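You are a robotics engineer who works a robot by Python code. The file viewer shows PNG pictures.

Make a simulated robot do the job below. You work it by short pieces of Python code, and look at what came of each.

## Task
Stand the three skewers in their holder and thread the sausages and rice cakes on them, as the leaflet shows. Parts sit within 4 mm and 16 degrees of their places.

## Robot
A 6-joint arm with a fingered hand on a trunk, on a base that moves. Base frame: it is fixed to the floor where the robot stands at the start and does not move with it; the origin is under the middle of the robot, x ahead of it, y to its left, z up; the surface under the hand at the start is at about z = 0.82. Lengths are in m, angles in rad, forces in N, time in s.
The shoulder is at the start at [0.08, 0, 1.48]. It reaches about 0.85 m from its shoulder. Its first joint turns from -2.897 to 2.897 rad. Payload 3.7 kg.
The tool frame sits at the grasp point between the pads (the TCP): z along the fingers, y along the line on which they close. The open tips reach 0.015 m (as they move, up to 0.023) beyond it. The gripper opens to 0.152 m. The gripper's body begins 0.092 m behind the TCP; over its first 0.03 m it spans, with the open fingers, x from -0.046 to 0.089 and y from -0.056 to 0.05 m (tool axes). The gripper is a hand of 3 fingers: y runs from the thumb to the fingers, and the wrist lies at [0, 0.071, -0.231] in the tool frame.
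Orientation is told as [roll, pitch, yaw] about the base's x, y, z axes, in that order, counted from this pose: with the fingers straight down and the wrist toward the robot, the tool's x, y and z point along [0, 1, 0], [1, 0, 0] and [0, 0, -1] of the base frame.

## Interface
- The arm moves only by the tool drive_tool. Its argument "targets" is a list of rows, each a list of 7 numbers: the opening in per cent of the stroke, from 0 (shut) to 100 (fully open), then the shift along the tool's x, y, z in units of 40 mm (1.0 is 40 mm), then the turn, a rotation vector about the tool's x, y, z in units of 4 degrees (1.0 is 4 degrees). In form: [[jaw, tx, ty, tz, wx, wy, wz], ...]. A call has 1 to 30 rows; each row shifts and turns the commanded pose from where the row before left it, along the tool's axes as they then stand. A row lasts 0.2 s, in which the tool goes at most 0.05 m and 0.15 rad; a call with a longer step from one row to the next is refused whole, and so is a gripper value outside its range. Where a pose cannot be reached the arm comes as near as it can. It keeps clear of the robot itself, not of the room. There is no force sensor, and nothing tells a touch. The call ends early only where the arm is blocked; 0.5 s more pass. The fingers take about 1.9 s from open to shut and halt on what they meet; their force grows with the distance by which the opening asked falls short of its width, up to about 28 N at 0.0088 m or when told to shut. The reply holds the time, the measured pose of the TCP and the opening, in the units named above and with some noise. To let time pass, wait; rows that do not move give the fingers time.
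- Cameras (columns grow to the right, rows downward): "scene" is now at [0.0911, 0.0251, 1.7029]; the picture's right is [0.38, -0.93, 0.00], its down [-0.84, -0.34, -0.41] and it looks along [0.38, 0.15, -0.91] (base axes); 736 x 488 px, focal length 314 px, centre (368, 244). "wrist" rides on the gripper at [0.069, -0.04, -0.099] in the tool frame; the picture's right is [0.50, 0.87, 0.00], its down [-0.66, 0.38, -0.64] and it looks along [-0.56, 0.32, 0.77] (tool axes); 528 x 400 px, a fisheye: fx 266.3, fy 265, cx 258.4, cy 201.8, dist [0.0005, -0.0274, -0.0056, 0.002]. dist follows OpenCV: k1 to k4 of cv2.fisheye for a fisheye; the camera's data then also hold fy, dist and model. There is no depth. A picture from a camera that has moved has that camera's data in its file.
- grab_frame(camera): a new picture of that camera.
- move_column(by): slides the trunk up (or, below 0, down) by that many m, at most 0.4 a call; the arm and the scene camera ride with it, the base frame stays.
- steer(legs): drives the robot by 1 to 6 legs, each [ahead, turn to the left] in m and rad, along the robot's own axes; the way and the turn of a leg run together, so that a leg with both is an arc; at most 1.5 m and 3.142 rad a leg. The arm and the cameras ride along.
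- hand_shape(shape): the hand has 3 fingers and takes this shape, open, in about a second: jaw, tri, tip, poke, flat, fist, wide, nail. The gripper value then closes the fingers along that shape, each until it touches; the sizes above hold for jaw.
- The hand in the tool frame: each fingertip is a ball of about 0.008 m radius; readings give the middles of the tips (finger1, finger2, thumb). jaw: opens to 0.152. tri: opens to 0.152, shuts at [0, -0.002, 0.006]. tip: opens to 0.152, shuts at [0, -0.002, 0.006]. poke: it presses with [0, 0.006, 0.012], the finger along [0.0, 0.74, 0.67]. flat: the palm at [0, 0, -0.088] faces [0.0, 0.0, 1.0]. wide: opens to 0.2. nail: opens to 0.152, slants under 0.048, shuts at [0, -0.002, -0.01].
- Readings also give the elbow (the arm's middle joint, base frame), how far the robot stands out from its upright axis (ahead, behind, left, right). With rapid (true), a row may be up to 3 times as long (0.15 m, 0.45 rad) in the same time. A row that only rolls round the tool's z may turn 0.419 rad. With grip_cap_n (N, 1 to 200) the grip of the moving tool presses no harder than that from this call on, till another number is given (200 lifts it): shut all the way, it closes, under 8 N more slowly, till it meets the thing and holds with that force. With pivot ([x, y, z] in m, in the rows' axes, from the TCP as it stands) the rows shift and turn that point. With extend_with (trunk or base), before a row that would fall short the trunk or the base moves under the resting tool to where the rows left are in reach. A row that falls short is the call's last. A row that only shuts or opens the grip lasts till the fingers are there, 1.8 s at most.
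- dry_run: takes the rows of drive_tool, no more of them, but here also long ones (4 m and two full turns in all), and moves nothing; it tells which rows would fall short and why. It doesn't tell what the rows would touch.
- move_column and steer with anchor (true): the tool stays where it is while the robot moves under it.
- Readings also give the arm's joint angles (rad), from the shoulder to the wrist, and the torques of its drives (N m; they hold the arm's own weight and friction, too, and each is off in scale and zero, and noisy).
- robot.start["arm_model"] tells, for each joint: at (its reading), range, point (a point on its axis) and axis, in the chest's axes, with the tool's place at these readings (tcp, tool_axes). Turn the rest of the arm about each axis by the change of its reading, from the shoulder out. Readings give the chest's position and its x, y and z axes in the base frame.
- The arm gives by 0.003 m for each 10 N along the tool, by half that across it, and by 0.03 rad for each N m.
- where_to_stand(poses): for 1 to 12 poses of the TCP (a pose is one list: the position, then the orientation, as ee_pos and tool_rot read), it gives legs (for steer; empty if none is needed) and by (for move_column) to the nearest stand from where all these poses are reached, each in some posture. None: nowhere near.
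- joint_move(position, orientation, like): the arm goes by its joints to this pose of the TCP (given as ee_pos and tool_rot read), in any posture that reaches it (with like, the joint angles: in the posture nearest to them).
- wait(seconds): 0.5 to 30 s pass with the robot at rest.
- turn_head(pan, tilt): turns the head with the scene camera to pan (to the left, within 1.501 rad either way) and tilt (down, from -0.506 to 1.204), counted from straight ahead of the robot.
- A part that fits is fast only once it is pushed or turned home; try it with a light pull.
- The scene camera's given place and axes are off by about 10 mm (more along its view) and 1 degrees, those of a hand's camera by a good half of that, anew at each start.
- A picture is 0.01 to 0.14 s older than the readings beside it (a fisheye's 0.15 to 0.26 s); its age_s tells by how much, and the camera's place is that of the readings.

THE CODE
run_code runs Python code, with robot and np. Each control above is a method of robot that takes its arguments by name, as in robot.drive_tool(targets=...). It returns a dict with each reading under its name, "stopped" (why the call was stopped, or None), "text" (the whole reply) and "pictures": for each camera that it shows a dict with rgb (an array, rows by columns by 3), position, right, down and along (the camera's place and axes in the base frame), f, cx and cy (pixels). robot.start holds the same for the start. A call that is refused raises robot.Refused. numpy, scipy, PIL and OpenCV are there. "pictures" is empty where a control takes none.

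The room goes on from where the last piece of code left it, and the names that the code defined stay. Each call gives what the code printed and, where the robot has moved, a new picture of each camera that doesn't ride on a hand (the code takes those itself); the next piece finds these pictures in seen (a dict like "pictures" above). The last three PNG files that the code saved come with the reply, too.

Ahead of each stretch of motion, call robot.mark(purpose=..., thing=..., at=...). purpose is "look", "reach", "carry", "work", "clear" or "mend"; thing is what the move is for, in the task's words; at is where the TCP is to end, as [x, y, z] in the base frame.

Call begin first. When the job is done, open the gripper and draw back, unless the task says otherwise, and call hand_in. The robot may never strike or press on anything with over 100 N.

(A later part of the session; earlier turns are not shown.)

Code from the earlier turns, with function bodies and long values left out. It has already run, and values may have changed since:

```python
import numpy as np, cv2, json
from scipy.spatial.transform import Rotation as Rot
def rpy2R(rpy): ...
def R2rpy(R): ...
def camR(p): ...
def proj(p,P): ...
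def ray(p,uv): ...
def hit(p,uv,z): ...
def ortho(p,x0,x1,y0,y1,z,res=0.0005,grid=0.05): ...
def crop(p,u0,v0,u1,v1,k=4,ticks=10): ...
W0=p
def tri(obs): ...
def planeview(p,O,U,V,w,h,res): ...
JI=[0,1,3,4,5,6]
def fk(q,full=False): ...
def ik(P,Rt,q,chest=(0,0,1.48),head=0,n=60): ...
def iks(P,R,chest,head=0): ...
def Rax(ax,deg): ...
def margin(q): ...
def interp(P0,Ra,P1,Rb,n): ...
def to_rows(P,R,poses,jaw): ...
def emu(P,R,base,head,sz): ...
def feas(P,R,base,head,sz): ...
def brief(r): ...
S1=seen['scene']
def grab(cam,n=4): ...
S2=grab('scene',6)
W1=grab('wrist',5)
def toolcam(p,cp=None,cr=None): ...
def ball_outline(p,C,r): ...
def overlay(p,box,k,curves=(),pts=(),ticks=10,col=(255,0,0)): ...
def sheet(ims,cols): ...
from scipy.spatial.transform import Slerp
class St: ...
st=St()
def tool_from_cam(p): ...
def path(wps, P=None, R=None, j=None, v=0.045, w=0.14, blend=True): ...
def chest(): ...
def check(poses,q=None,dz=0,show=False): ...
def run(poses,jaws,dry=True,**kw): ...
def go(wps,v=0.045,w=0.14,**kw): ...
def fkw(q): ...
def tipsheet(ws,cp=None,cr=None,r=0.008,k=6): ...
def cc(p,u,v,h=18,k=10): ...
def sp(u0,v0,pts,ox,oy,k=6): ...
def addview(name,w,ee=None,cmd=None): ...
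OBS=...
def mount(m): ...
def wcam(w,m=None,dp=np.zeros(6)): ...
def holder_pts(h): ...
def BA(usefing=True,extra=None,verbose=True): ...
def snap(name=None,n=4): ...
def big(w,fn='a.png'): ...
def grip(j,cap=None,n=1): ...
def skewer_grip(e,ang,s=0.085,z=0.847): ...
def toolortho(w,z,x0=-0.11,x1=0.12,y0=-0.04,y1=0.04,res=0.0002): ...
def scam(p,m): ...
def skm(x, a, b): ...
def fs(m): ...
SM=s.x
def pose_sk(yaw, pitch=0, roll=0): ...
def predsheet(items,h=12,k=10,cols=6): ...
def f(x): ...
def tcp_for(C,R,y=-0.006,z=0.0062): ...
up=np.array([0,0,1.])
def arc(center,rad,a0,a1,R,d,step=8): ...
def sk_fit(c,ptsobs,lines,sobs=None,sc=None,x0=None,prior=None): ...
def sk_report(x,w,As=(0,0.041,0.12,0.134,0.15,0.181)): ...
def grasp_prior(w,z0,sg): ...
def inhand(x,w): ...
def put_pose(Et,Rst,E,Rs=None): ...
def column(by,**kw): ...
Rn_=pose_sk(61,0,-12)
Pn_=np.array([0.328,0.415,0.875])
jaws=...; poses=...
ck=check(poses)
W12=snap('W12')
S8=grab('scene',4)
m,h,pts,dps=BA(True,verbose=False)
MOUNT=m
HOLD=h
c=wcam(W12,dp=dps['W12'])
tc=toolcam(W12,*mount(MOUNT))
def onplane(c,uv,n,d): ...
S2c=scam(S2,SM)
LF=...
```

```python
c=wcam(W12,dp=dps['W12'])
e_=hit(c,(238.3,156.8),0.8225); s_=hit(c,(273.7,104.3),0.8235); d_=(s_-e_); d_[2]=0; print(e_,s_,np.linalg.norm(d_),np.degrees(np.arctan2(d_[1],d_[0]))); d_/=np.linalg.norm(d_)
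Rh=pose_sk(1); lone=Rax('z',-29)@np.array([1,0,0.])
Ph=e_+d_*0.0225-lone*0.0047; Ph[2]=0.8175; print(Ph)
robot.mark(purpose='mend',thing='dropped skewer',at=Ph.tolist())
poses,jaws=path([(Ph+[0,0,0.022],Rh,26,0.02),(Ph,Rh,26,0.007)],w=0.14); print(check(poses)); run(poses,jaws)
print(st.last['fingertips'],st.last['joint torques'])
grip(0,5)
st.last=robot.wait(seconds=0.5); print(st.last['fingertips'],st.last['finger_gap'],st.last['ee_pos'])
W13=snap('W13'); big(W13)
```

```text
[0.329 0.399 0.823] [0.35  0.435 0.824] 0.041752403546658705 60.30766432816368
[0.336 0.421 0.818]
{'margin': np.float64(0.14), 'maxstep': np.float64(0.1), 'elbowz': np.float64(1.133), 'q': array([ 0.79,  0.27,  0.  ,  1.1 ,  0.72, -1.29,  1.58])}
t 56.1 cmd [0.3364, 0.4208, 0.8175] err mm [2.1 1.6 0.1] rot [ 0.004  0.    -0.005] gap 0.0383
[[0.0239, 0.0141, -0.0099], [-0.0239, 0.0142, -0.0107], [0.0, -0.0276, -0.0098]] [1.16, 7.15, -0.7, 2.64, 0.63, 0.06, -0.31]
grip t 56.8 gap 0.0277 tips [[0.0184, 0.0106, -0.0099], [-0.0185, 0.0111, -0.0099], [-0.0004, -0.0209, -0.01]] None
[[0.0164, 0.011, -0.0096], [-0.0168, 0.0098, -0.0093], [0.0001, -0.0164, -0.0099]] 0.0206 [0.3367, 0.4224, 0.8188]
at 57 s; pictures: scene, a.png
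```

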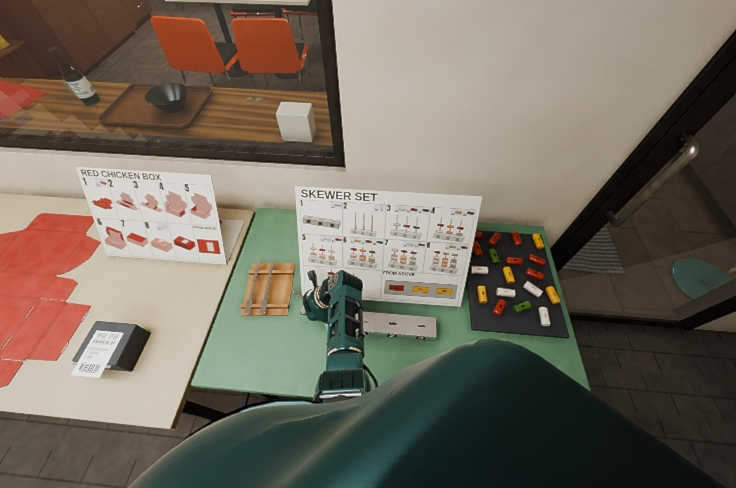

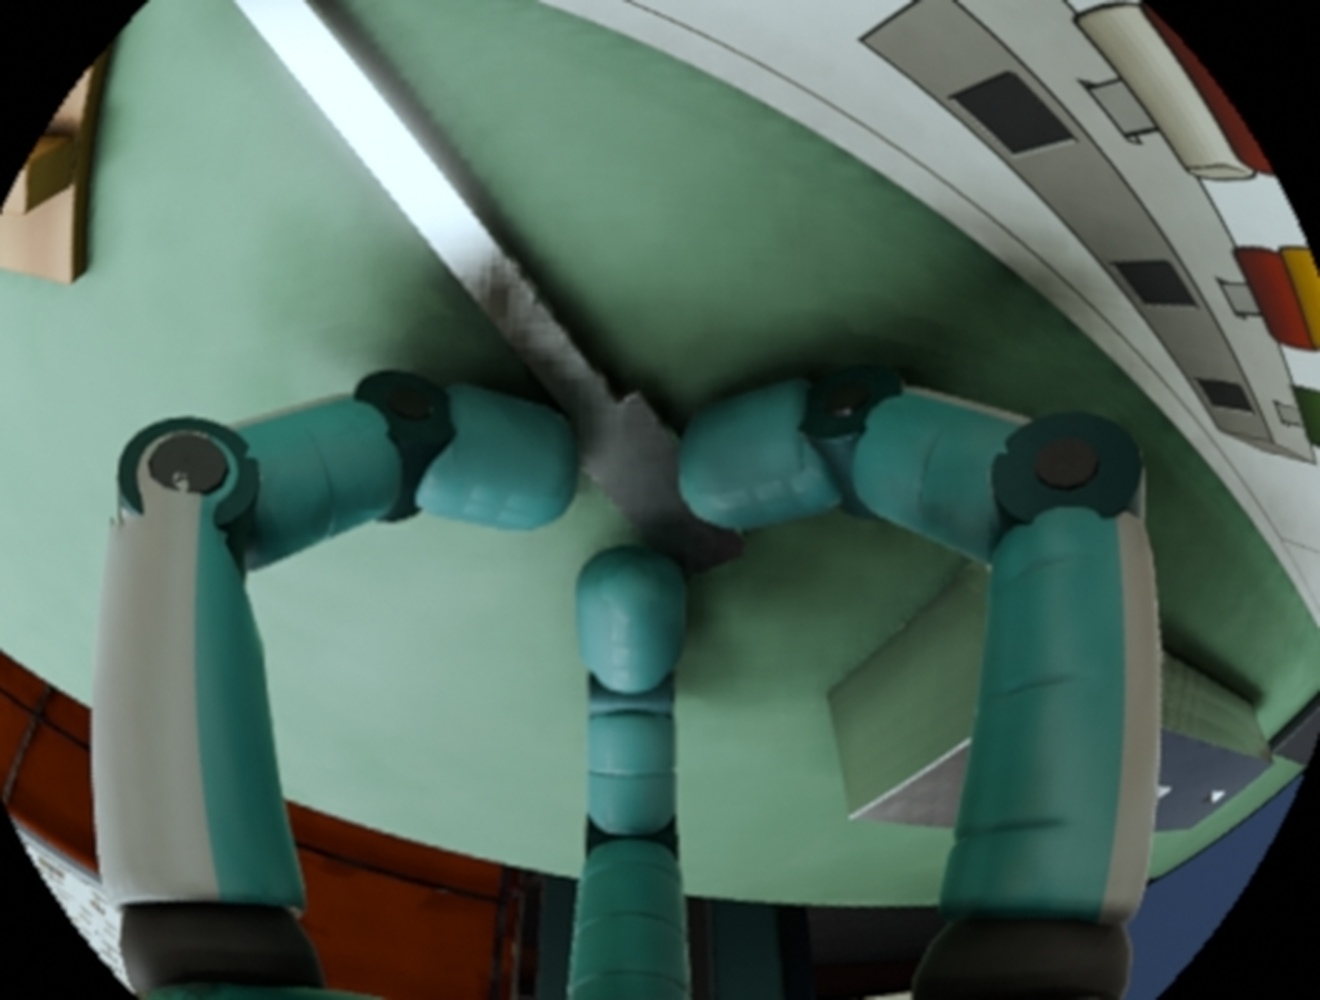

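```python
robot.mark(purpose='mend',thing='dropped skewer',at=[0.275,0.42,0.825])
go([(st.P+[0,0,0.007],None,0,0.004),(st.P+[-0.065,-0.005,0.007],None,0,0.012)])
st.last=robot.wait(seconds=0.5); print(st.last['fingertips'],st.last['finger_gap'],st.last['ee_pos'])
W14=snap('W14'); big(W14)
sheet([toolortho(w,-0.004,-0.05,0.09,-0.12,0.04,0.0002) for w in (W13,W14)],2).save('b.png')
```

```text
t 59.5 cmd [0.2714, 0.4158, 0.8245] err mm [0.5 1.8 0.1] rot [ 0.004  0.    -0.004] gap 0.0112
[[0.0185, 0.0111, -0.0075], [-0.0115, 0.0067, -0.0124], [-0.0004, -0.0075, -0.0111]] 0.0112 [0.2715, 0.4174, 0.8249]
at 60 s; pictures: scene, a.png, b.png
```

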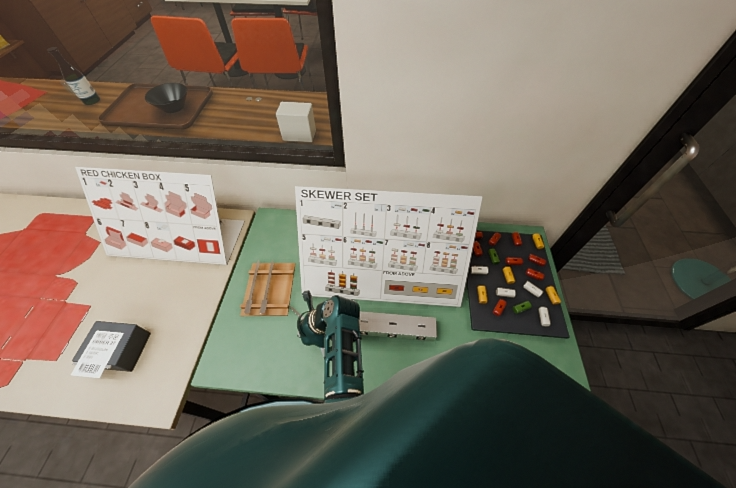

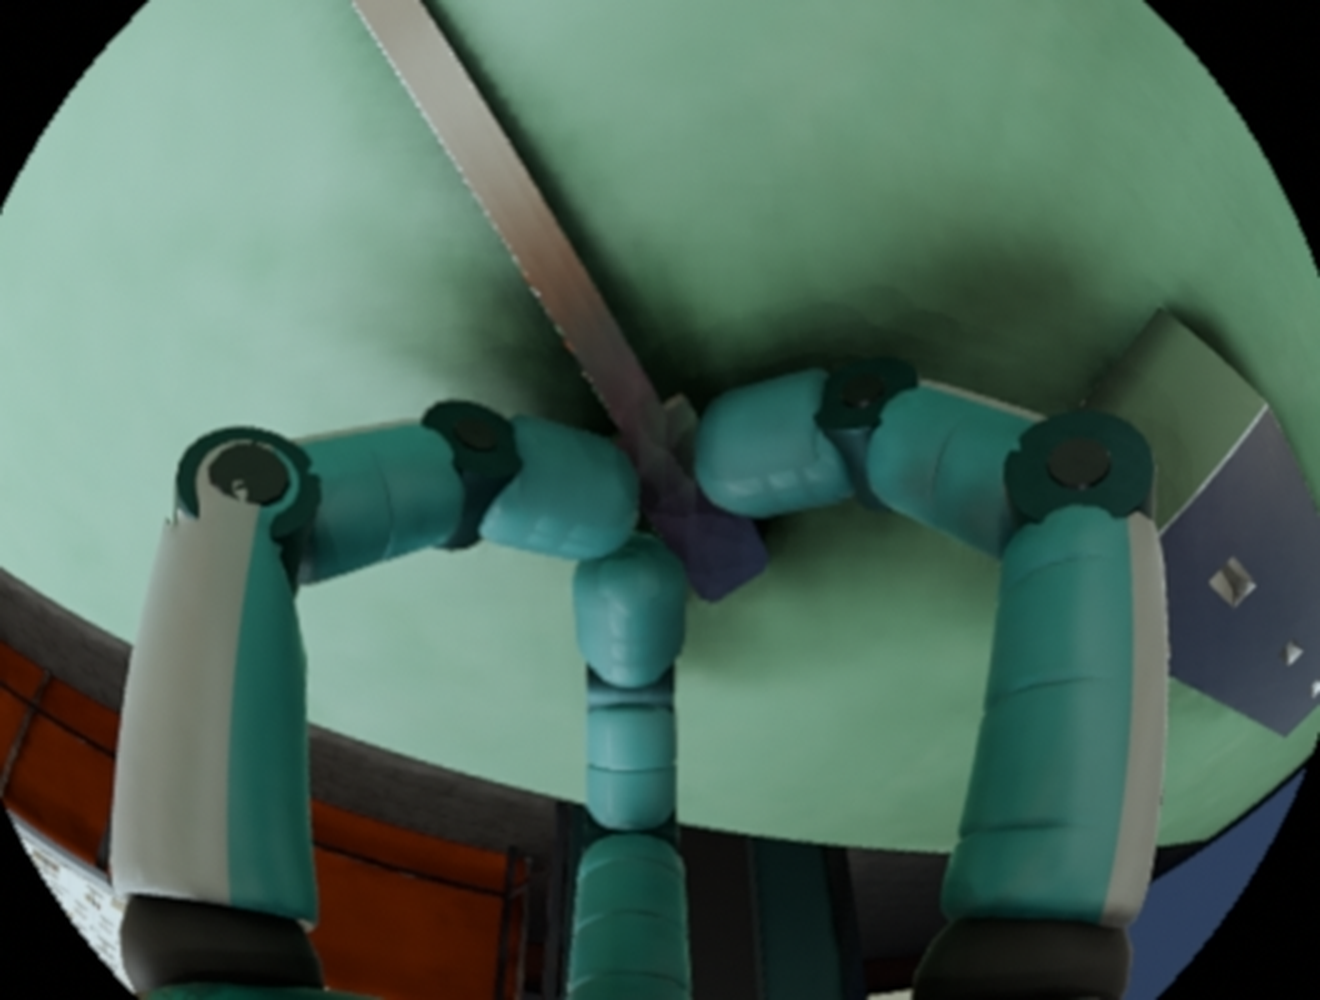

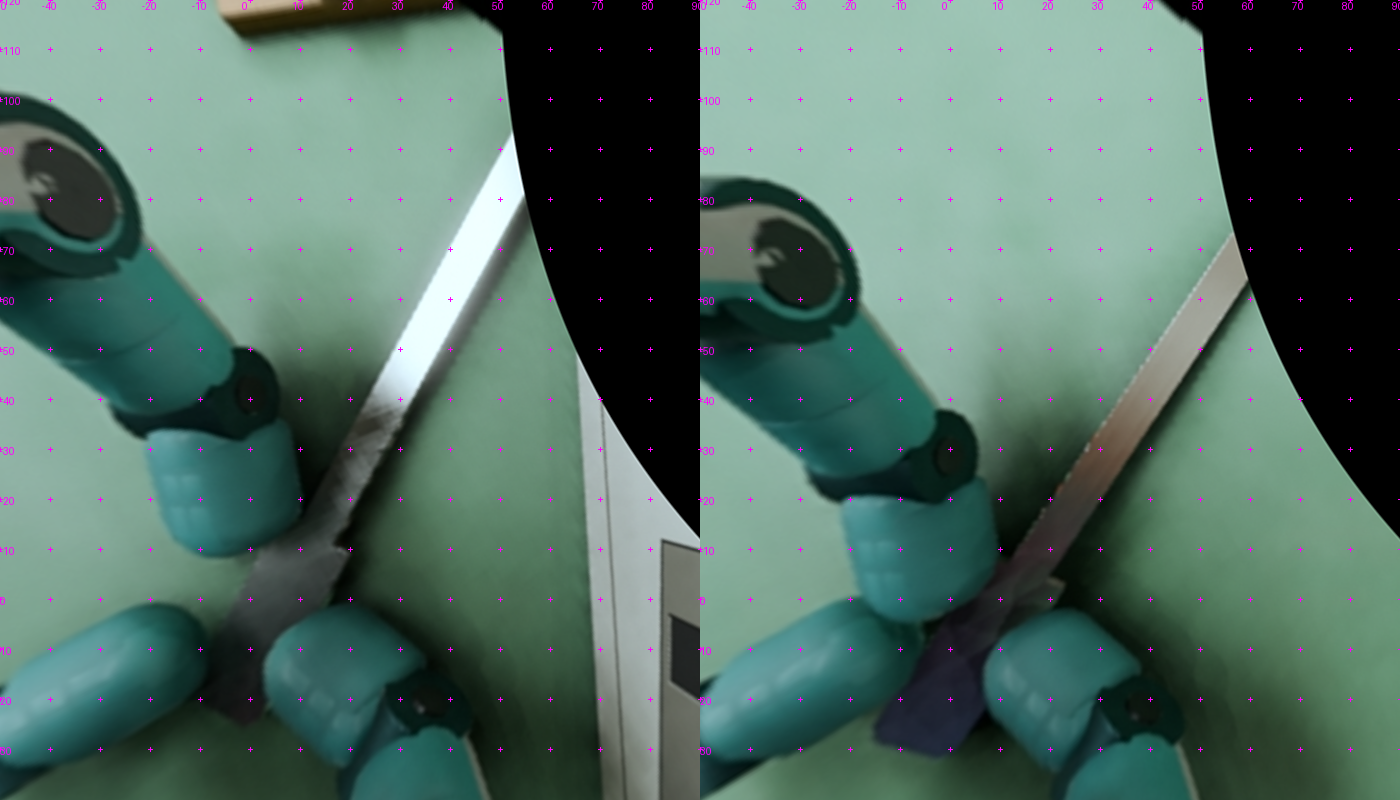

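```python
g=W14.copy(); g['rgb']=(255*np.clip(W14['rgb']/200.,0,1)**0.6).astype(np.uint8)
tc=toolcam(W14,*mount(MOUNT))
overlay(g,(215,130,335,260),8,[ball_outline(tc,C,0.008) for C in W14['tips']],[proj(tc,C) for C in W14['tips']]).save('a.png')
crop(g,130,0,270,150,6).save('b.png')
```

```text
at 60 s; pictures: a.png, b.png
```

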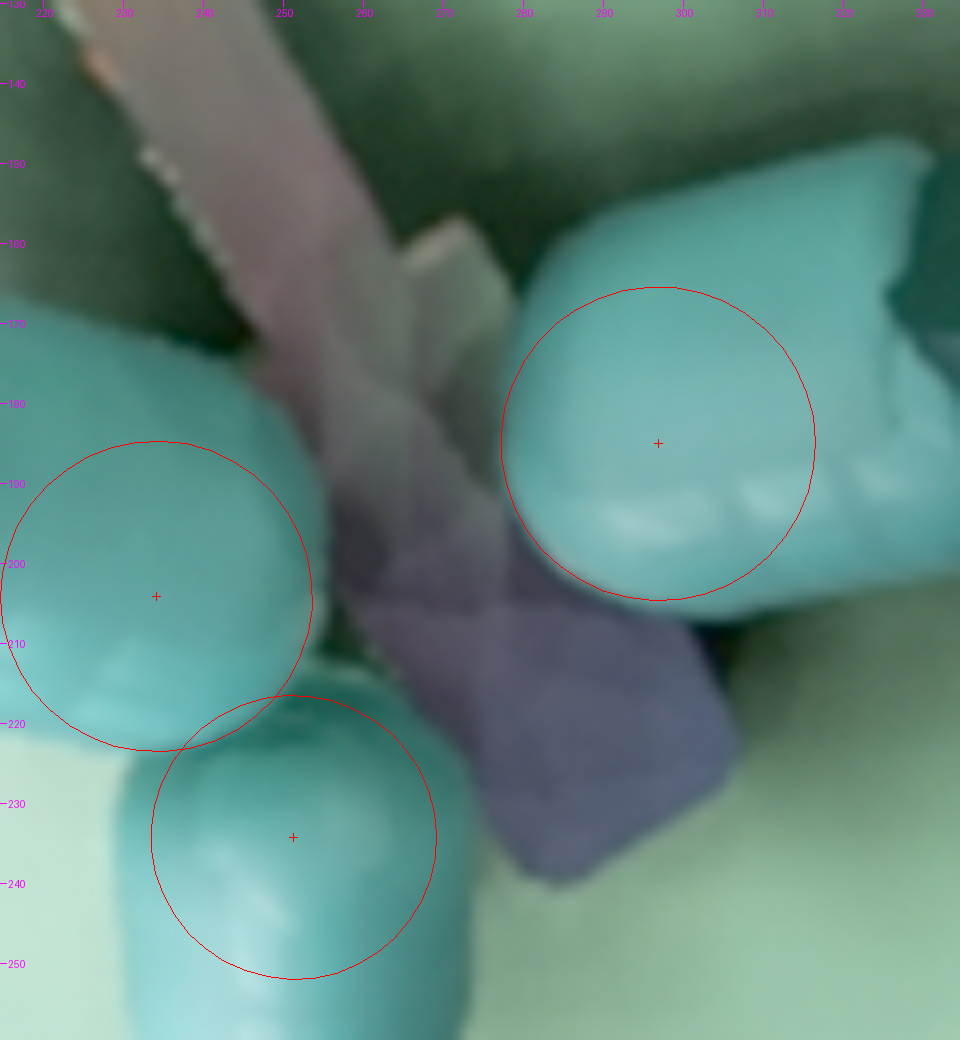

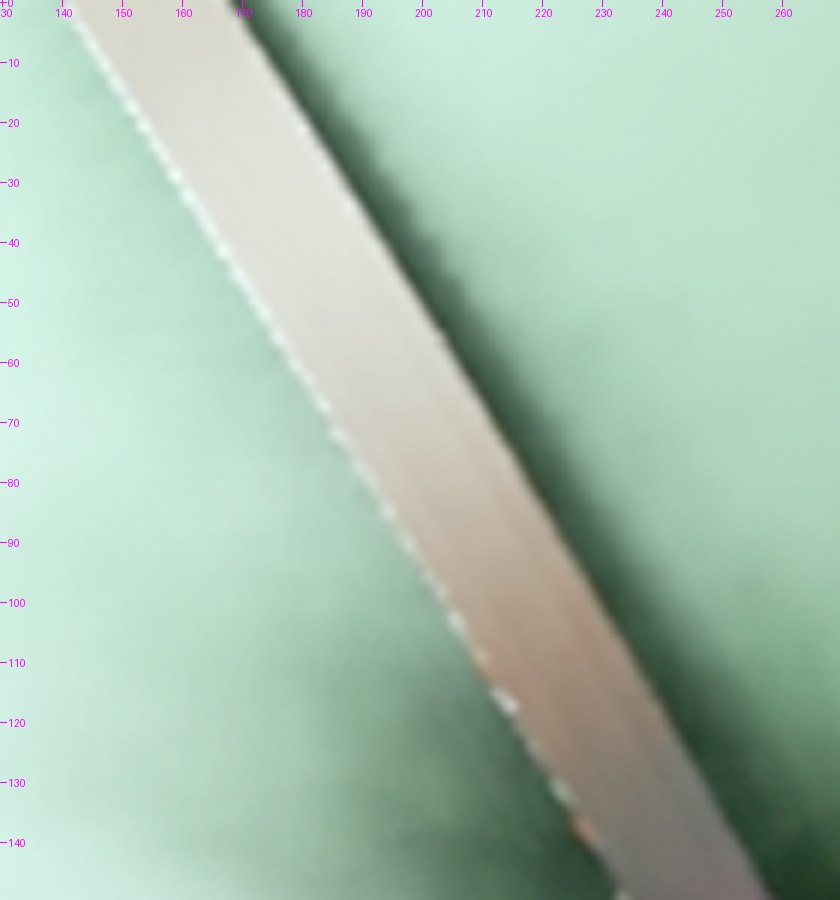

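```python
c=wcam(W14)
x0=np.r_[W14['P']+W14['R']@[0.11,-0.13,0.002],Rot.from_matrix(Rax('z',56)@Rax('x',10)).as_rotvec()]
for tipz in (None,0.8235):
    s=sk_fit(c,[(0.0415,-0.0079,(272.8,158.5),1),(0.0415,-0.0041,(265,163),1),(0.0,-0.006,(305.5,228),1.2),(0.0,0.006,(286,240.5),1.2)],
     [(0.0041,[(143.5,5),(170,46),(200,94.5),(224.5,134.5),(240,161)]),(-0.0041,[(171,5),(200,51.5),(230,100),(255,145),(262.5,158)]),(0.0079,[(259,207),(268,219.5),(246.5,177)]),(-0.0079,[(302,211),(278,165)])],None,None,x0,None if tipz is None else (lambda x:[(x[2]-tipz)/0.001]))
    print(s.cost,s.fun.round(1)); Rs=Rot.from_rotvec(s.x[3:]).as_matrix(); print(Rs.T); sk_report(s.x,W14,(0,0.02,0.041,0.09,0.181))
    for C in W14['tips']: print('tip in skewer frame',((Rs.T@(W14['P']+W14['R']@C-s.x[:3])+[0.181,0,0])*1000).round(1))
x14=s.x
```

```text
37.90253195929561 [ 0.8 -0.1  0.7 -0.3  0.8 -0.  -0.5 -1.  -0.6 -0.2 -0.8 -1.4 -2.7  0.9  0.3  1.1 -0.8 -0.8 -1.9 -0.5  7.4  0.2  1.1]
[[ 0.518  0.85  -0.095]
 [-0.818  0.525  0.234]
 [ 0.249 -0.043  0.967]]
axes in tool [[0.53, -0.842, 0.098], [-0.811, -0.538, -0.232], [0.248, 0.044, -0.968]]
0 [0.2629, 0.386, 0.8283] [-8.9 30.6 -3.2]
0.02 [0.2733, 0.403, 0.8264] [ 1.7 13.8 -1.3]
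0.041 [0.2842, 0.4208, 0.8244] [12.9 -3.9  0.8]
0.09 [0.3096, 0.4625, 0.8197] [ 38.9 -45.2   5.6]
0.181 [0.3568, 0.5398, 0.811] [  87.1 -121.8   14.5]
tip in skewer frame [ 30.5 -10.7  10.1]
tip in skewer frame [17.8 17.1  7.2]
tip in skewer frame [35.8 15.5  8.1]
42.75001426738746 [ 0.5 -0.5  1.2  0.3 -0.4 -1.8  0.7  0.3  0.3  0.5 -0.4 -1.3 -2.7 -0.  -0.5  0.5 -1.2 -1.1 -1.9 -0.6  7.7  0.8  1.3 -0.6]
[[ 0.535  0.844 -0.032]
 [-0.724  0.478  0.496]
 [ 0.434 -0.243  0.867]]
axes in tool [[0.547, -0.836, 0.034], [-0.718, -0.49, -0.494], [0.43, 0.246, -0.869]]
0 [0.2635, 0.3864, 0.8287] [-8.3 30.2 -3.6]
0.02 [0.2742, 0.4033, 0.828] [ 2.6 13.5 -2.9]
0.041 [0.2854, 0.421, 0.8274] [14.1 -4.1 -2.2]
0.09 [0.3117, 0.4624, 0.8258] [ 41.  -45.1  -0.5]
0.181 [0.3604, 0.5392, 0.8229] [  90.8 -121.2    2.6]
tip in skewer frame [30.5 -7.9 10.2]
tip in skewer frame [17.6 18.2  0.5]
tip in skewer frame [35.6 16.5  0.6]
at 60 s; pictures: none, as the robot has not moved
```

```python
E1=hit(S2c,(158.5,371),0.82); E2=hit(S2c,(645.5,418),0.82); print('edge',E1,E2, hit(wcam(W1),(208,240),0.82),hit(wcam(W1),(80,242),0.82),hit(wcam(W14),(400,340),0.82),hit(wcam(W14),(200,322),0.82))
def xedge(y): return E1[0]+(E2[0]-E1[0])*(y-E1[1])/(E2[1]-E1[1])
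c,h=chest()
def frame(z,y): z=np.array(z,float); y=np.array(y,float); return np.array([np.cross(y,z),y,z]).T
def az(a): return np.array([np.cos(np.radians(a)),np.sin(np.radians(a)),0])
def best(P,R,sz):
    qs=iks(P,R,(c[0],c[1],sz),h)
    if not qs: return None
    q=max(qs,key=margin); return q
for kind in ('side','axial'):
  for yaw in (120,135,150):
    for ye in (0.30,0.40,0.50):
        out=[]
        for sz in (1.38,1.30,1.22):
            d=az(yaw); P=np.array([xedge(ye),ye,0.8215])+d*(0.03 if kind=='side' else 0.06)
            R=frame(az(yaw-90),up) if kind=='side' else frame(-d,up)
            q=best(P,R,sz)
            out.append('   -   ' if q is None else '%.2f %s %s'%(margin(q),feas(P,R,c[:2],h,sz+0.0) if False else '',q[JI].round(1)))
        print(kind,yaw,ye,' | '.join(out))
```

```text
edge [0.107 0.727 0.82 ] [ 0.172 -0.303  0.82 ] [0.109 0.736 0.82 ] [0.119 0.515 0.82 ] [0.154 0.122 0.82 ] [0.115 0.382 0.82 ]
side 120 0.3 0.35  [ 0.1 -0.8  1.5  1.1  0.3 -0.8] | 0.17  [ 0.1 -1.   1.9  1.8  0.3 -1.6] | 0.01  [ 0.1 -1.1  2.2  2.3  0.4 -2.1]
side 120 0.4 0.49  [-1.6 -0.5  1.5 -0.7 -1.5  2.3] | 0.29  [-1.6 -0.6  1.9 -0.8 -1.7  2.1] | 0.09  [-1.6 -0.7  2.2 -0.8 -1.9  1.9]
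side 120 0.5 0.79  [-1.  -0.3  1.4 -1.  -1.2  1.9] | 0.61  [-1.  -0.4  1.8 -0.9 -1.4  1.7] | 0.42  [-1.  -0.4  2.1 -0.9 -1.6  1.4]
side 135 0.3 0.30  [-0.4 -0.9  1.4  1.2  0.5 -0.7] | 0.10  [-0.4 -1.1  1.8  1.6  0.4 -1.2] |    -   
side 135 0.4 0.44  [ 0.5 -0.7  1.5 -1.4  0.2  1.2] | 0.28  [ 0.5 -0.9  1.9  0.9 -0.3 -1. ] | 0.15  [ 0.5 -1.   2.3  0.5 -0.5 -0.7]
side 135 0.5 0.71  [-1.  -0.4  1.5 -1.1 -0.9  1.8] | 0.59  [-1.  -0.6  1.9 -0.9 -1.1  1.5] | 0.35  [-1.  -0.6  2.2 -0.8 -1.3  1.3]
side 150 0.3 0.18  [ 2.4 -0.3  1.4  0.5 -1.8 -2.5] |    -    |    -   
side 150 0.4 0.39  [-0.8 -0.8  1.5  1.6  0.6 -1.1] | 0.21  [-0.8 -0.9  1.9  2.   0.6 -1.5] | 0.07  [-0.8 -1.1  2.2  2.2  0.7 -1.7]
side 150 0.5 0.60  [-0.4 -0.6  1.5  2.   0.3 -1.8] | 0.46  [-0.4 -0.7  1.9 -0.6 -0.4  0.8] | 0.31  [-0.4 -0.8  2.3 -0.4 -0.7  0.5]
axial 120 0.3 0.16  [-0.5  0.1  1.  -0.5 -1.9  2.6] |    -    |    -   
axial 120 0.4    -    |    -    |    -   
axial 120 0.5    -    |    -    |    -   
axial 135 0.3 0.14  [-0.8 -0.1  1.2 -0.5 -1.9  2.6] |    -    |    -   
axial 135 0.4 0.27  [-0.7  0.3  0.7 -0.5 -1.7  2.6] |    -    |    -   
axial 135 0.5    -    | 0.13  [-0.7  0.6  0.6 -0.5 -1.9  2.5] |    -   
axial 150 0.3 0.13  [-1.  -0.2  1.3 -0.4 -1.9  2.6] |    -    |    -   
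axial 150 0.4 0.22  [-0.9  0.1  1.  -0.5 -1.8  2.5] |    -    |    -   
axial 150 0.5    -    | 0.04  [-0.8  0.3  1.  -0.6 -2.   2.3] |    -
at 60 s; pictures: none, as the robot has not moved
```

```python
Ht=W14['R'].T@(skm(x14,0,0)[0]-W14['P'])   # handle end in the tool frame
def hand_for(E,yaw):
    R=pose_sk(yaw-56.6); P=np.array([E[0],E[1],0])-R@Ht; P[2]=st.P[2]; return P,R
wps=[]
for E,yw in (((0.225,0.375),66),((0.205,0.39),90),((0.19,0.415),124)):
    P,R=hand_for(E,yw); wps.append((P,R,0)); print(P,np.r_[E,0]+az(yw)*0.181)
poses,jaws=path(wps,v=0.012,w=0.08); print(len(poses),check(poses))
print(robot.dry_run(targets=to_rows(st.P,st.R,poses,jaws))['text'])
```

```text
[0.228 0.406 0.825] [0.299 0.54  0.   ]
[0.195 0.42  0.825] [0.205 0.571 0.   ]
[0.165 0.434 0.825] [0.089 0.565 0.   ]
17 {'margin': np.float64(0.09), 'maxstep': np.float64(0.05), 'elbowz': np.float64(1.112), 'q': array([ 0.52, -0.  ,  0.  ,  1.48,  0.55, -1.92,  0.95])}
every row is in reach
fingertips at the last pose, as now bent (base frame): [[0.184, 0.449, 0.833], [0.168, 0.422, 0.837], [0.159, 0.439, 0.836]]
at 60 s; pictures: scene
```

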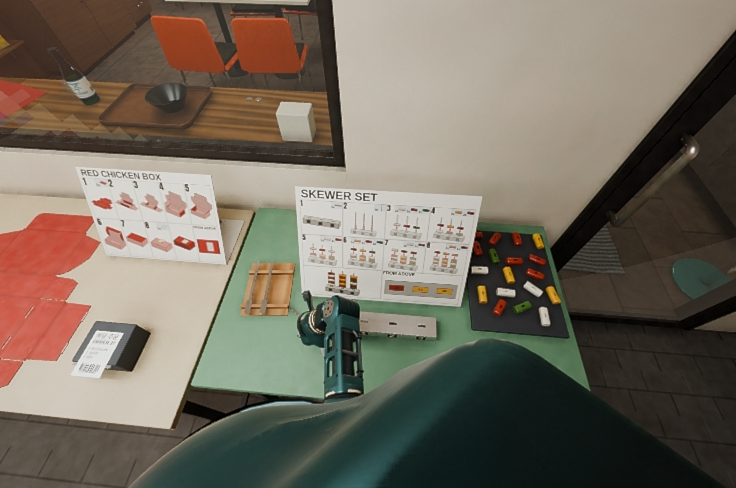

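```python
robot.mark(purpose='mend',thing='dropped skewer',at=wps[-1][0].tolist())
run(poses,jaws)
st.last=robot.wait(seconds=0.5); print(st.last['fingertips'],st.last['finger_gap'],st.last['ee_pos'])
W15=snap('W15'); big(W15); ortho(wcam(W15),0.04,0.26,0.36,0.62,0.823,0.00022,0.02).save('b.png')
```

```text
t 63.9 cmd [0.1653, 0.4343, 0.8245] err mm [ 1.3  1.3 -0.4] rot [ 0.002  0.001 -0.003] gap 0.0111
[[0.0185, 0.0111, -0.0075], [-0.0115, 0.0067, -0.0124], [-0.0001, -0.0069, -0.0121]] 0.0111 [0.1669, 0.4357, 0.8241]
at 64 s; pictures: scene, a.png, b.png
```

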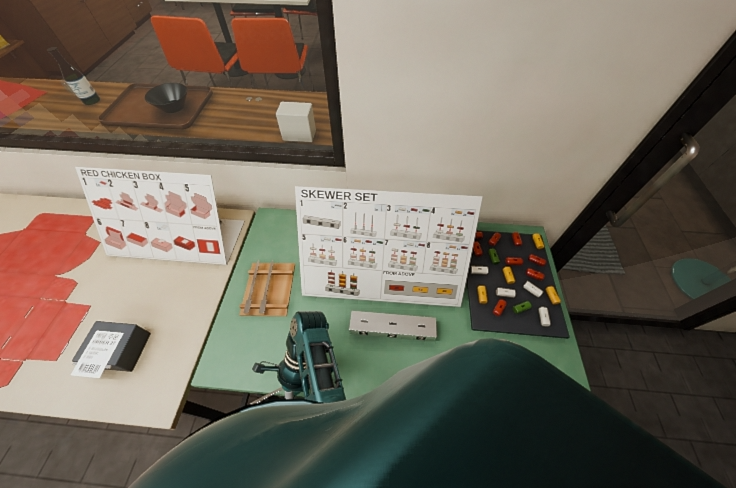

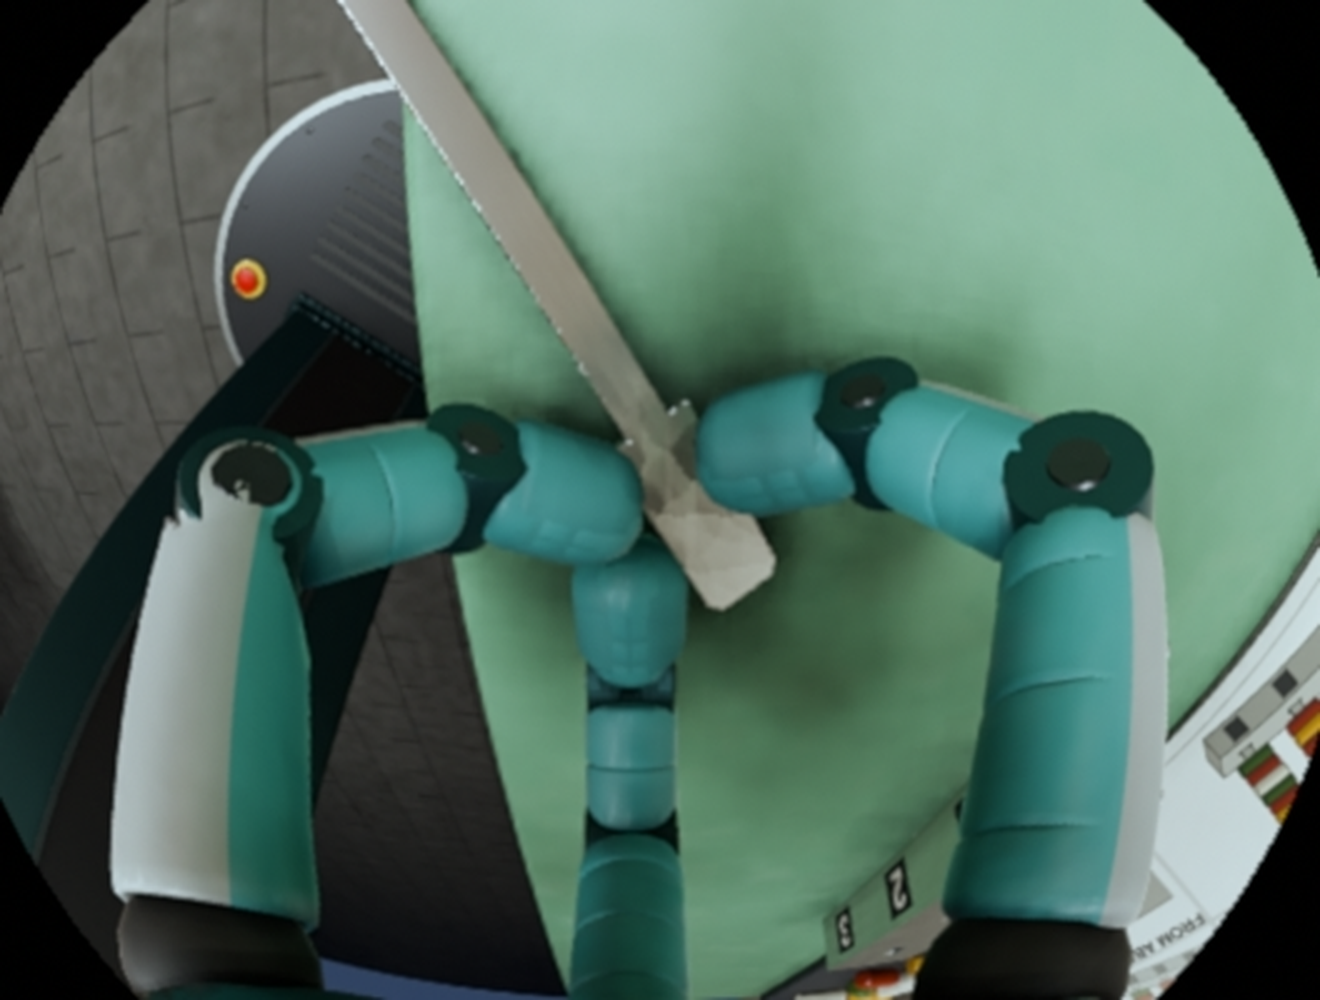

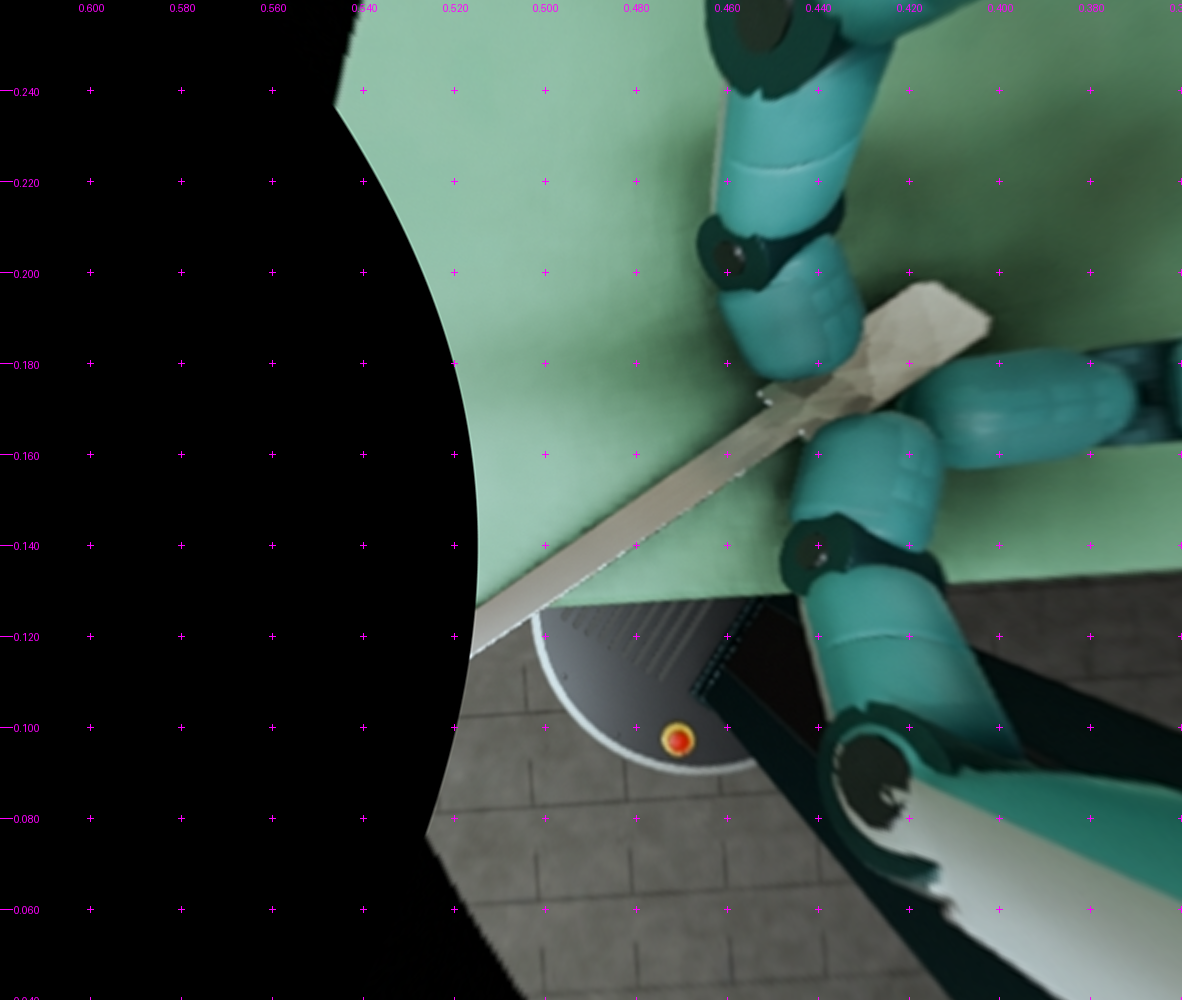

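```python
Pa=st.P+az(124)*0.019
go([(Pa,None,0,0.007),(Pa-[0,0,0.0035],None,0,0.004)])
robot.mark(purpose='clear',thing='dropped skewer',at=(Pa+[-0.03,-0.01,0.07]).tolist())
run([(st.P,st.R)]*3,[12,20,27],dry=False)
Rl=pose_sk(67.4,0,-20)
poses,jaws=path([(st.P+[0,0,0.02],None,27,0.012),(st.P+[-0.045,0.0,0.07],Rl,27,0.025)],w=0.14); print(check(poses)); run(poses,jaws)
r=robot.hand_shape(shape='jaw'); st.last=r; st.jaw=100
W16=snap('W16'); big(W16); ortho(wcam(W16),0.04,0.26,0.36,0.62,0.823,0.00022,0.02).save('b.png')
```

```text
t 65.4 cmd [0.1547, 0.45, 0.821] err mm [0.9 1.8 0.7] rot [ 0.001  0.001 -0.004] gap 0.0111
t 67.4 cmd [0.1547, 0.45, 0.821] err mm [0.8 1.6 0.7] rot [ 0.001  0.001 -0.004] gap 0.04
{'margin': np.float64(0.07), 'maxstep': np.float64(0.17), 'elbowz': np.float64(1.112), 'q': array([ 0.04, -0.23,  0.  ,  2.  ,  0.35, -1.83,  1.44])}
t 68.9 cmd [0.1097, 0.45, 0.891] err mm [1.2 0.6 0.2] rot [-0.002 -0.003 -0.004] gap 0.04
at 70 s; pictures: scene, a.png, b.png
```

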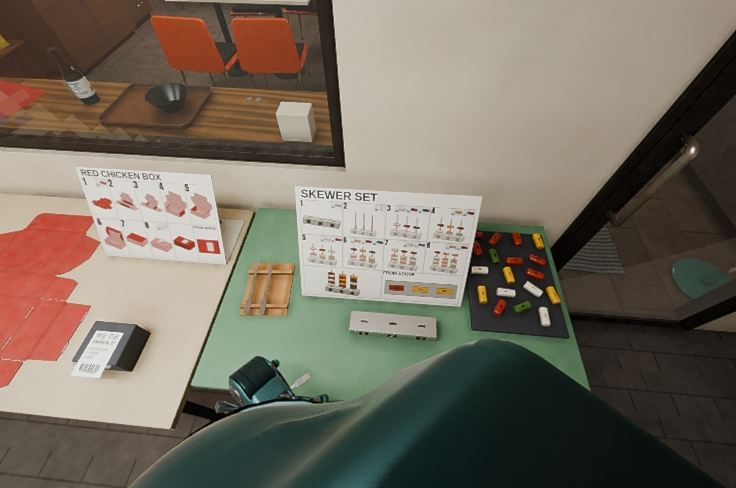

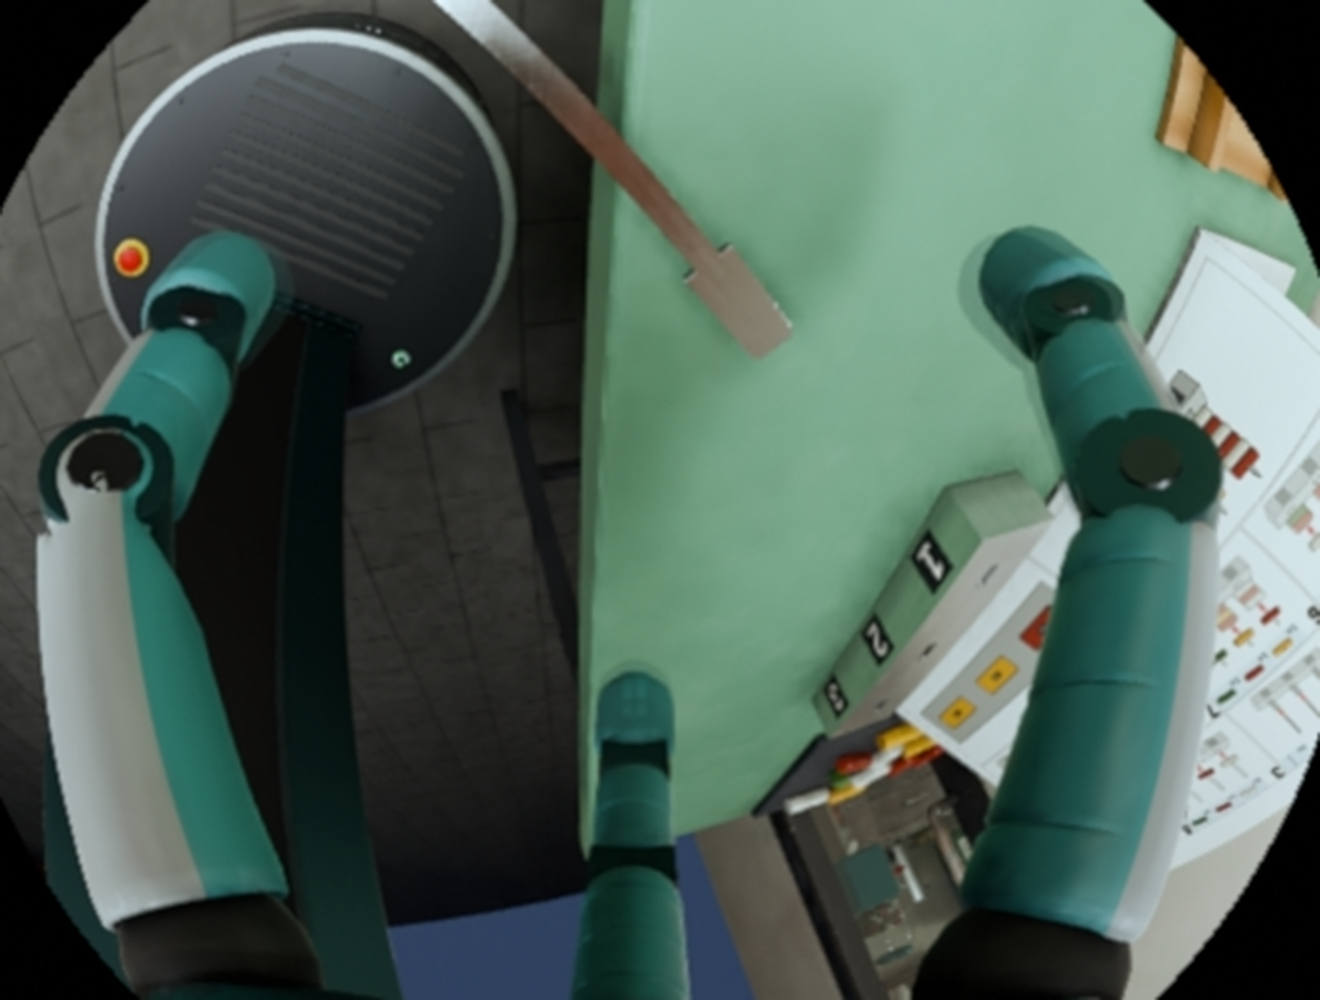

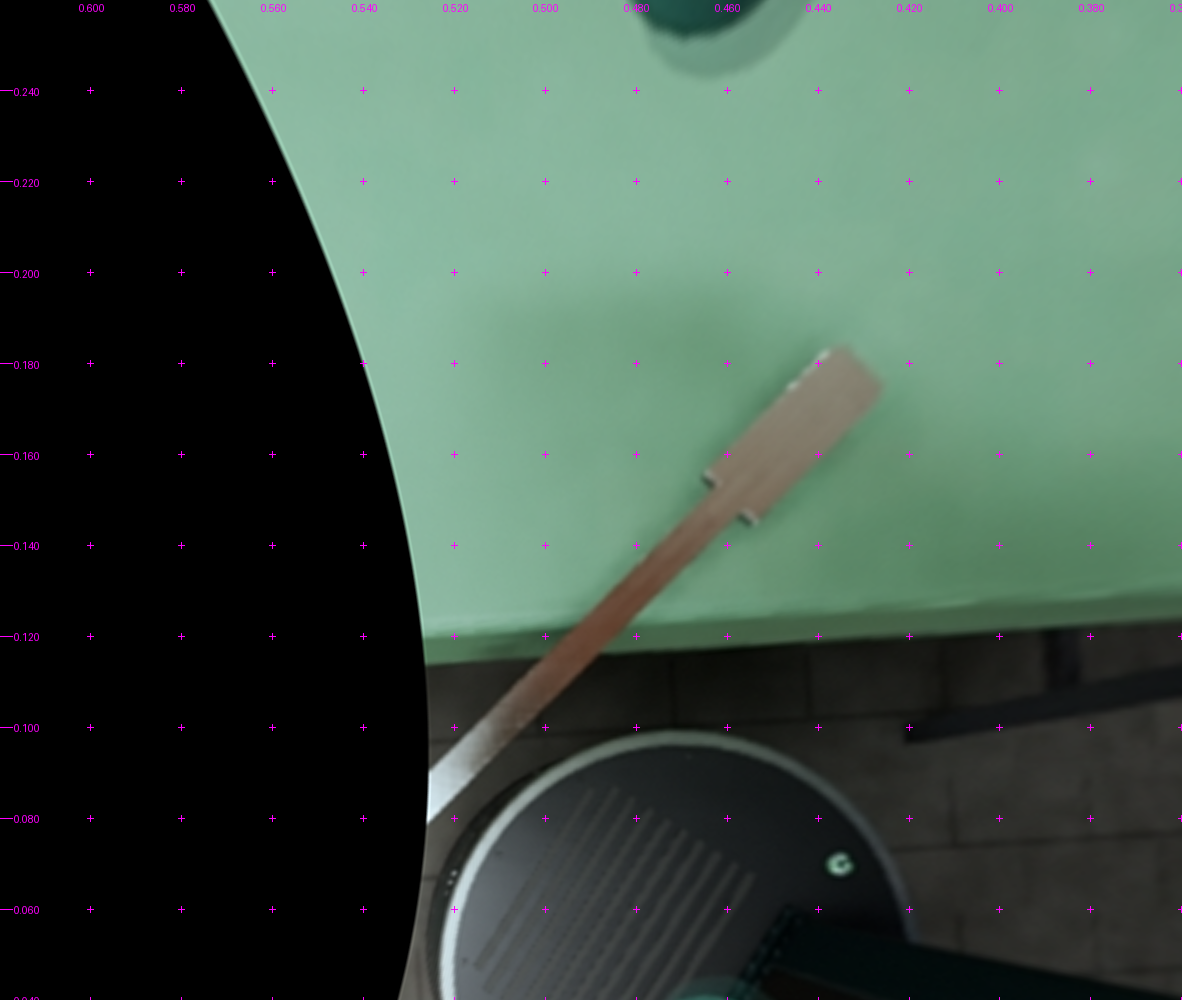

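```python
W16=snap('W16'); c16=wcam(W16)
eA=hit(c16,(310.7,137.7),0.823); sA=hit(c16,(283.3,106.5),0.823); tA=hit(c16,(187,2),0.823); dA=(tA-eA)/np.linalg.norm(tA-eA); yawA=np.degrees(np.arctan2(dA[1],dA[0])); print(eA,sA,tA,yawA)
Rs_=frame(az(yawA-90),up); CA=eA+dA*0.112; CA[2]=0.8215
Pg=tcp_for(CA,Rs_,-0.0055,0.006); Ppre=Pg-0.04*Rs_[:,2]; print(Pg,Ppre)
Rmid=Slerp([0,1],Rot.from_matrix([st.R,Rs_]))(0.55).as_matrix()
poses,jaws=path([([0.06,0.45,0.885],Rmid,45),(Ppre+[0,0,0.015],Rs_,24),(Ppre,Rs_,24)],v=0.03,w=0.13); print(len(poses),check(poses,show=True))
print(robot.dry_run(targets=to_rows(st.P,st.R,poses,jaws))['text'])
qpre=check(poses)['q']
Rput=frame(az(np.degrees(HOLD[3])-90),-az(np.degrees(HOLD[3]))); print(Rput.T)
for sz in (1.455,1.38,1.30):
    for P in ([0.343,0.154,0.935],[0.343,0.154,1.0],[0.333,0.314,0.935],[0.333,0.314,1.0]): print(sz,P,[(q[JI].round(2).tolist(),round(margin(q),2)) for q in iks(P,Rput,(c[0],c[1],sz),h)])
```

```text
[0.18  0.431 0.823] [0.151 0.458 0.823] [0.086 0.525 0.823] 135.2130425944194
[0.097 0.506 0.827] [0.068 0.477 0.827]
[0.103 0.45  0.89 ] [-0.06 -0.29  2.03  0.28 -1.74  1.42] 0.27 [-0.06  0.22  1.12]
[0.096 0.45  0.889] [-0.18 -0.35  2.06  0.19 -1.64  1.43] 0.36 [-0.06  0.2   1.12]
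[0.09  0.45  0.889] [-0.31 -0.4   2.06  0.11 -1.54  1.46] 0.46 [-0.05  0.18  1.13]
[0.083 0.45  0.888] [-0.47 -0.44  2.05  0.01 -1.45  1.52] 0.51 [-0.04  0.16  1.13]
[0.076 0.45  0.887] [-0.63 -0.48  2.03 -0.1  -1.38  1.62] 0.54 [-0.02  0.15  1.14]
[0.069 0.45  0.886] [-0.82 -0.5   1.99 -0.22 -1.33  1.74] 0.58 [0.   0.15 1.14]
[0.063 0.45  0.885] [-1.01 -0.51  1.94 -0.33 -1.32  1.88] 0.63 [0.03 0.15 1.14]
[0.061 0.453 0.881] [-1.15 -0.5   1.85 -0.43 -1.31  1.97] 0.65 [0.04 0.16 1.14]
[0.062 0.457 0.874] [-1.25 -0.49  1.75 -0.53 -1.29  2.04] 0.67 [0.05 0.17 1.14]
[0.064 0.462 0.867] [-1.35 -0.47  1.64 -0.62 -1.27  2.11] 0.69 [0.06 0.19 1.13]
[0.065 0.466 0.86 ] [-1.43 -0.44  1.51 -0.71 -1.26  2.17] 0.71 [0.06 0.2  1.13]
[0.066 0.471 0.852] [-1.5  -0.41  1.37 -0.79 -1.25  2.23] 0.74 [0.06 0.21 1.13]
[0.068 0.475 0.845] [-1.57 -0.37  1.22 -0.87 -1.24  2.29] 0.71 [0.05 0.22 1.12]
[0.068 0.477 0.827] [-1.59 -0.3   1.01 -0.93 -1.19  2.39] 0.62 [0.03 0.24 1.12]
14 {'margin': np.float64(0.27), 'maxstep': np.float64(0.2), 'elbowz': np.float64(1.118), 'q': array([-1.59, -0.3 ,  0.  ,  1.01, -0.93, -1.19,  2.39])}
would fall short: row 4, 5, 6, 7, 8, 9, 10, 11, 12, 13, 14 (row 4: the arm would meet the robot's body; short by 0.007 m and 0.122 rad; another posture of the arm reaches the last pose; with extend_with the robot looks for a place from which the rows are in reach)
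fingertips at the last pose, as now bent (base frame): [[0.022, 0.535, 0.869], [0.126, 0.432, 0.869], [0.074, 0.483, 0.743]]
[[-0.     0.     1.   ]
 [-0.998 -0.063 -0.   ]
 [ 0.063 -0.998  0.   ]]
1.455 [0.343, 0.154, 0.935] [([0.64, 0.33, 0.47, -1.86, -1.28, -2.33], np.float64(0.17))]
1.455 [0.343, 0.154, 1.0] [([0.64, 0.1, 1.13, -1.71, -1.19, -2.78], np.float64(0.22))]
1.455 [0.333, 0.314, 0.935] []
1.455 [0.333, 0.314, 1.0] [([0.23, 0.42, 0.64, -1.57, -1.58, -2.63], np.float64(0.34))]
1.38 [0.343, 0.154, 0.935] [([0.64, 0.09, 1.2, -1.69, -1.18, -2.83], np.float64(0.17))]
1.38 [0.343, 0.154, 1.0] []
1.38 [0.333, 0.314, 0.935] [([0.23, 0.39, 0.75, -1.57, -1.58, -2.71], np.float64(0.29))]
1.38 [0.333, 0.314, 1.0] []
1.3 [0.343, 0.154, 0.935] []
1.3 [0.343, 0.154, 1.0] [([0.64, 0.03, 1.83, -1.45, -1.18, 2.83], np.float64(0.17))]
1.3 [0.333, 0.314, 0.935] []
1.3 [0.333, 0.314, 1.0] [([0.23, 0.26, 1.53, -1.57, -1.58, 2.93], np.float64(0.07))]
at 70 s; pictures: scene
```

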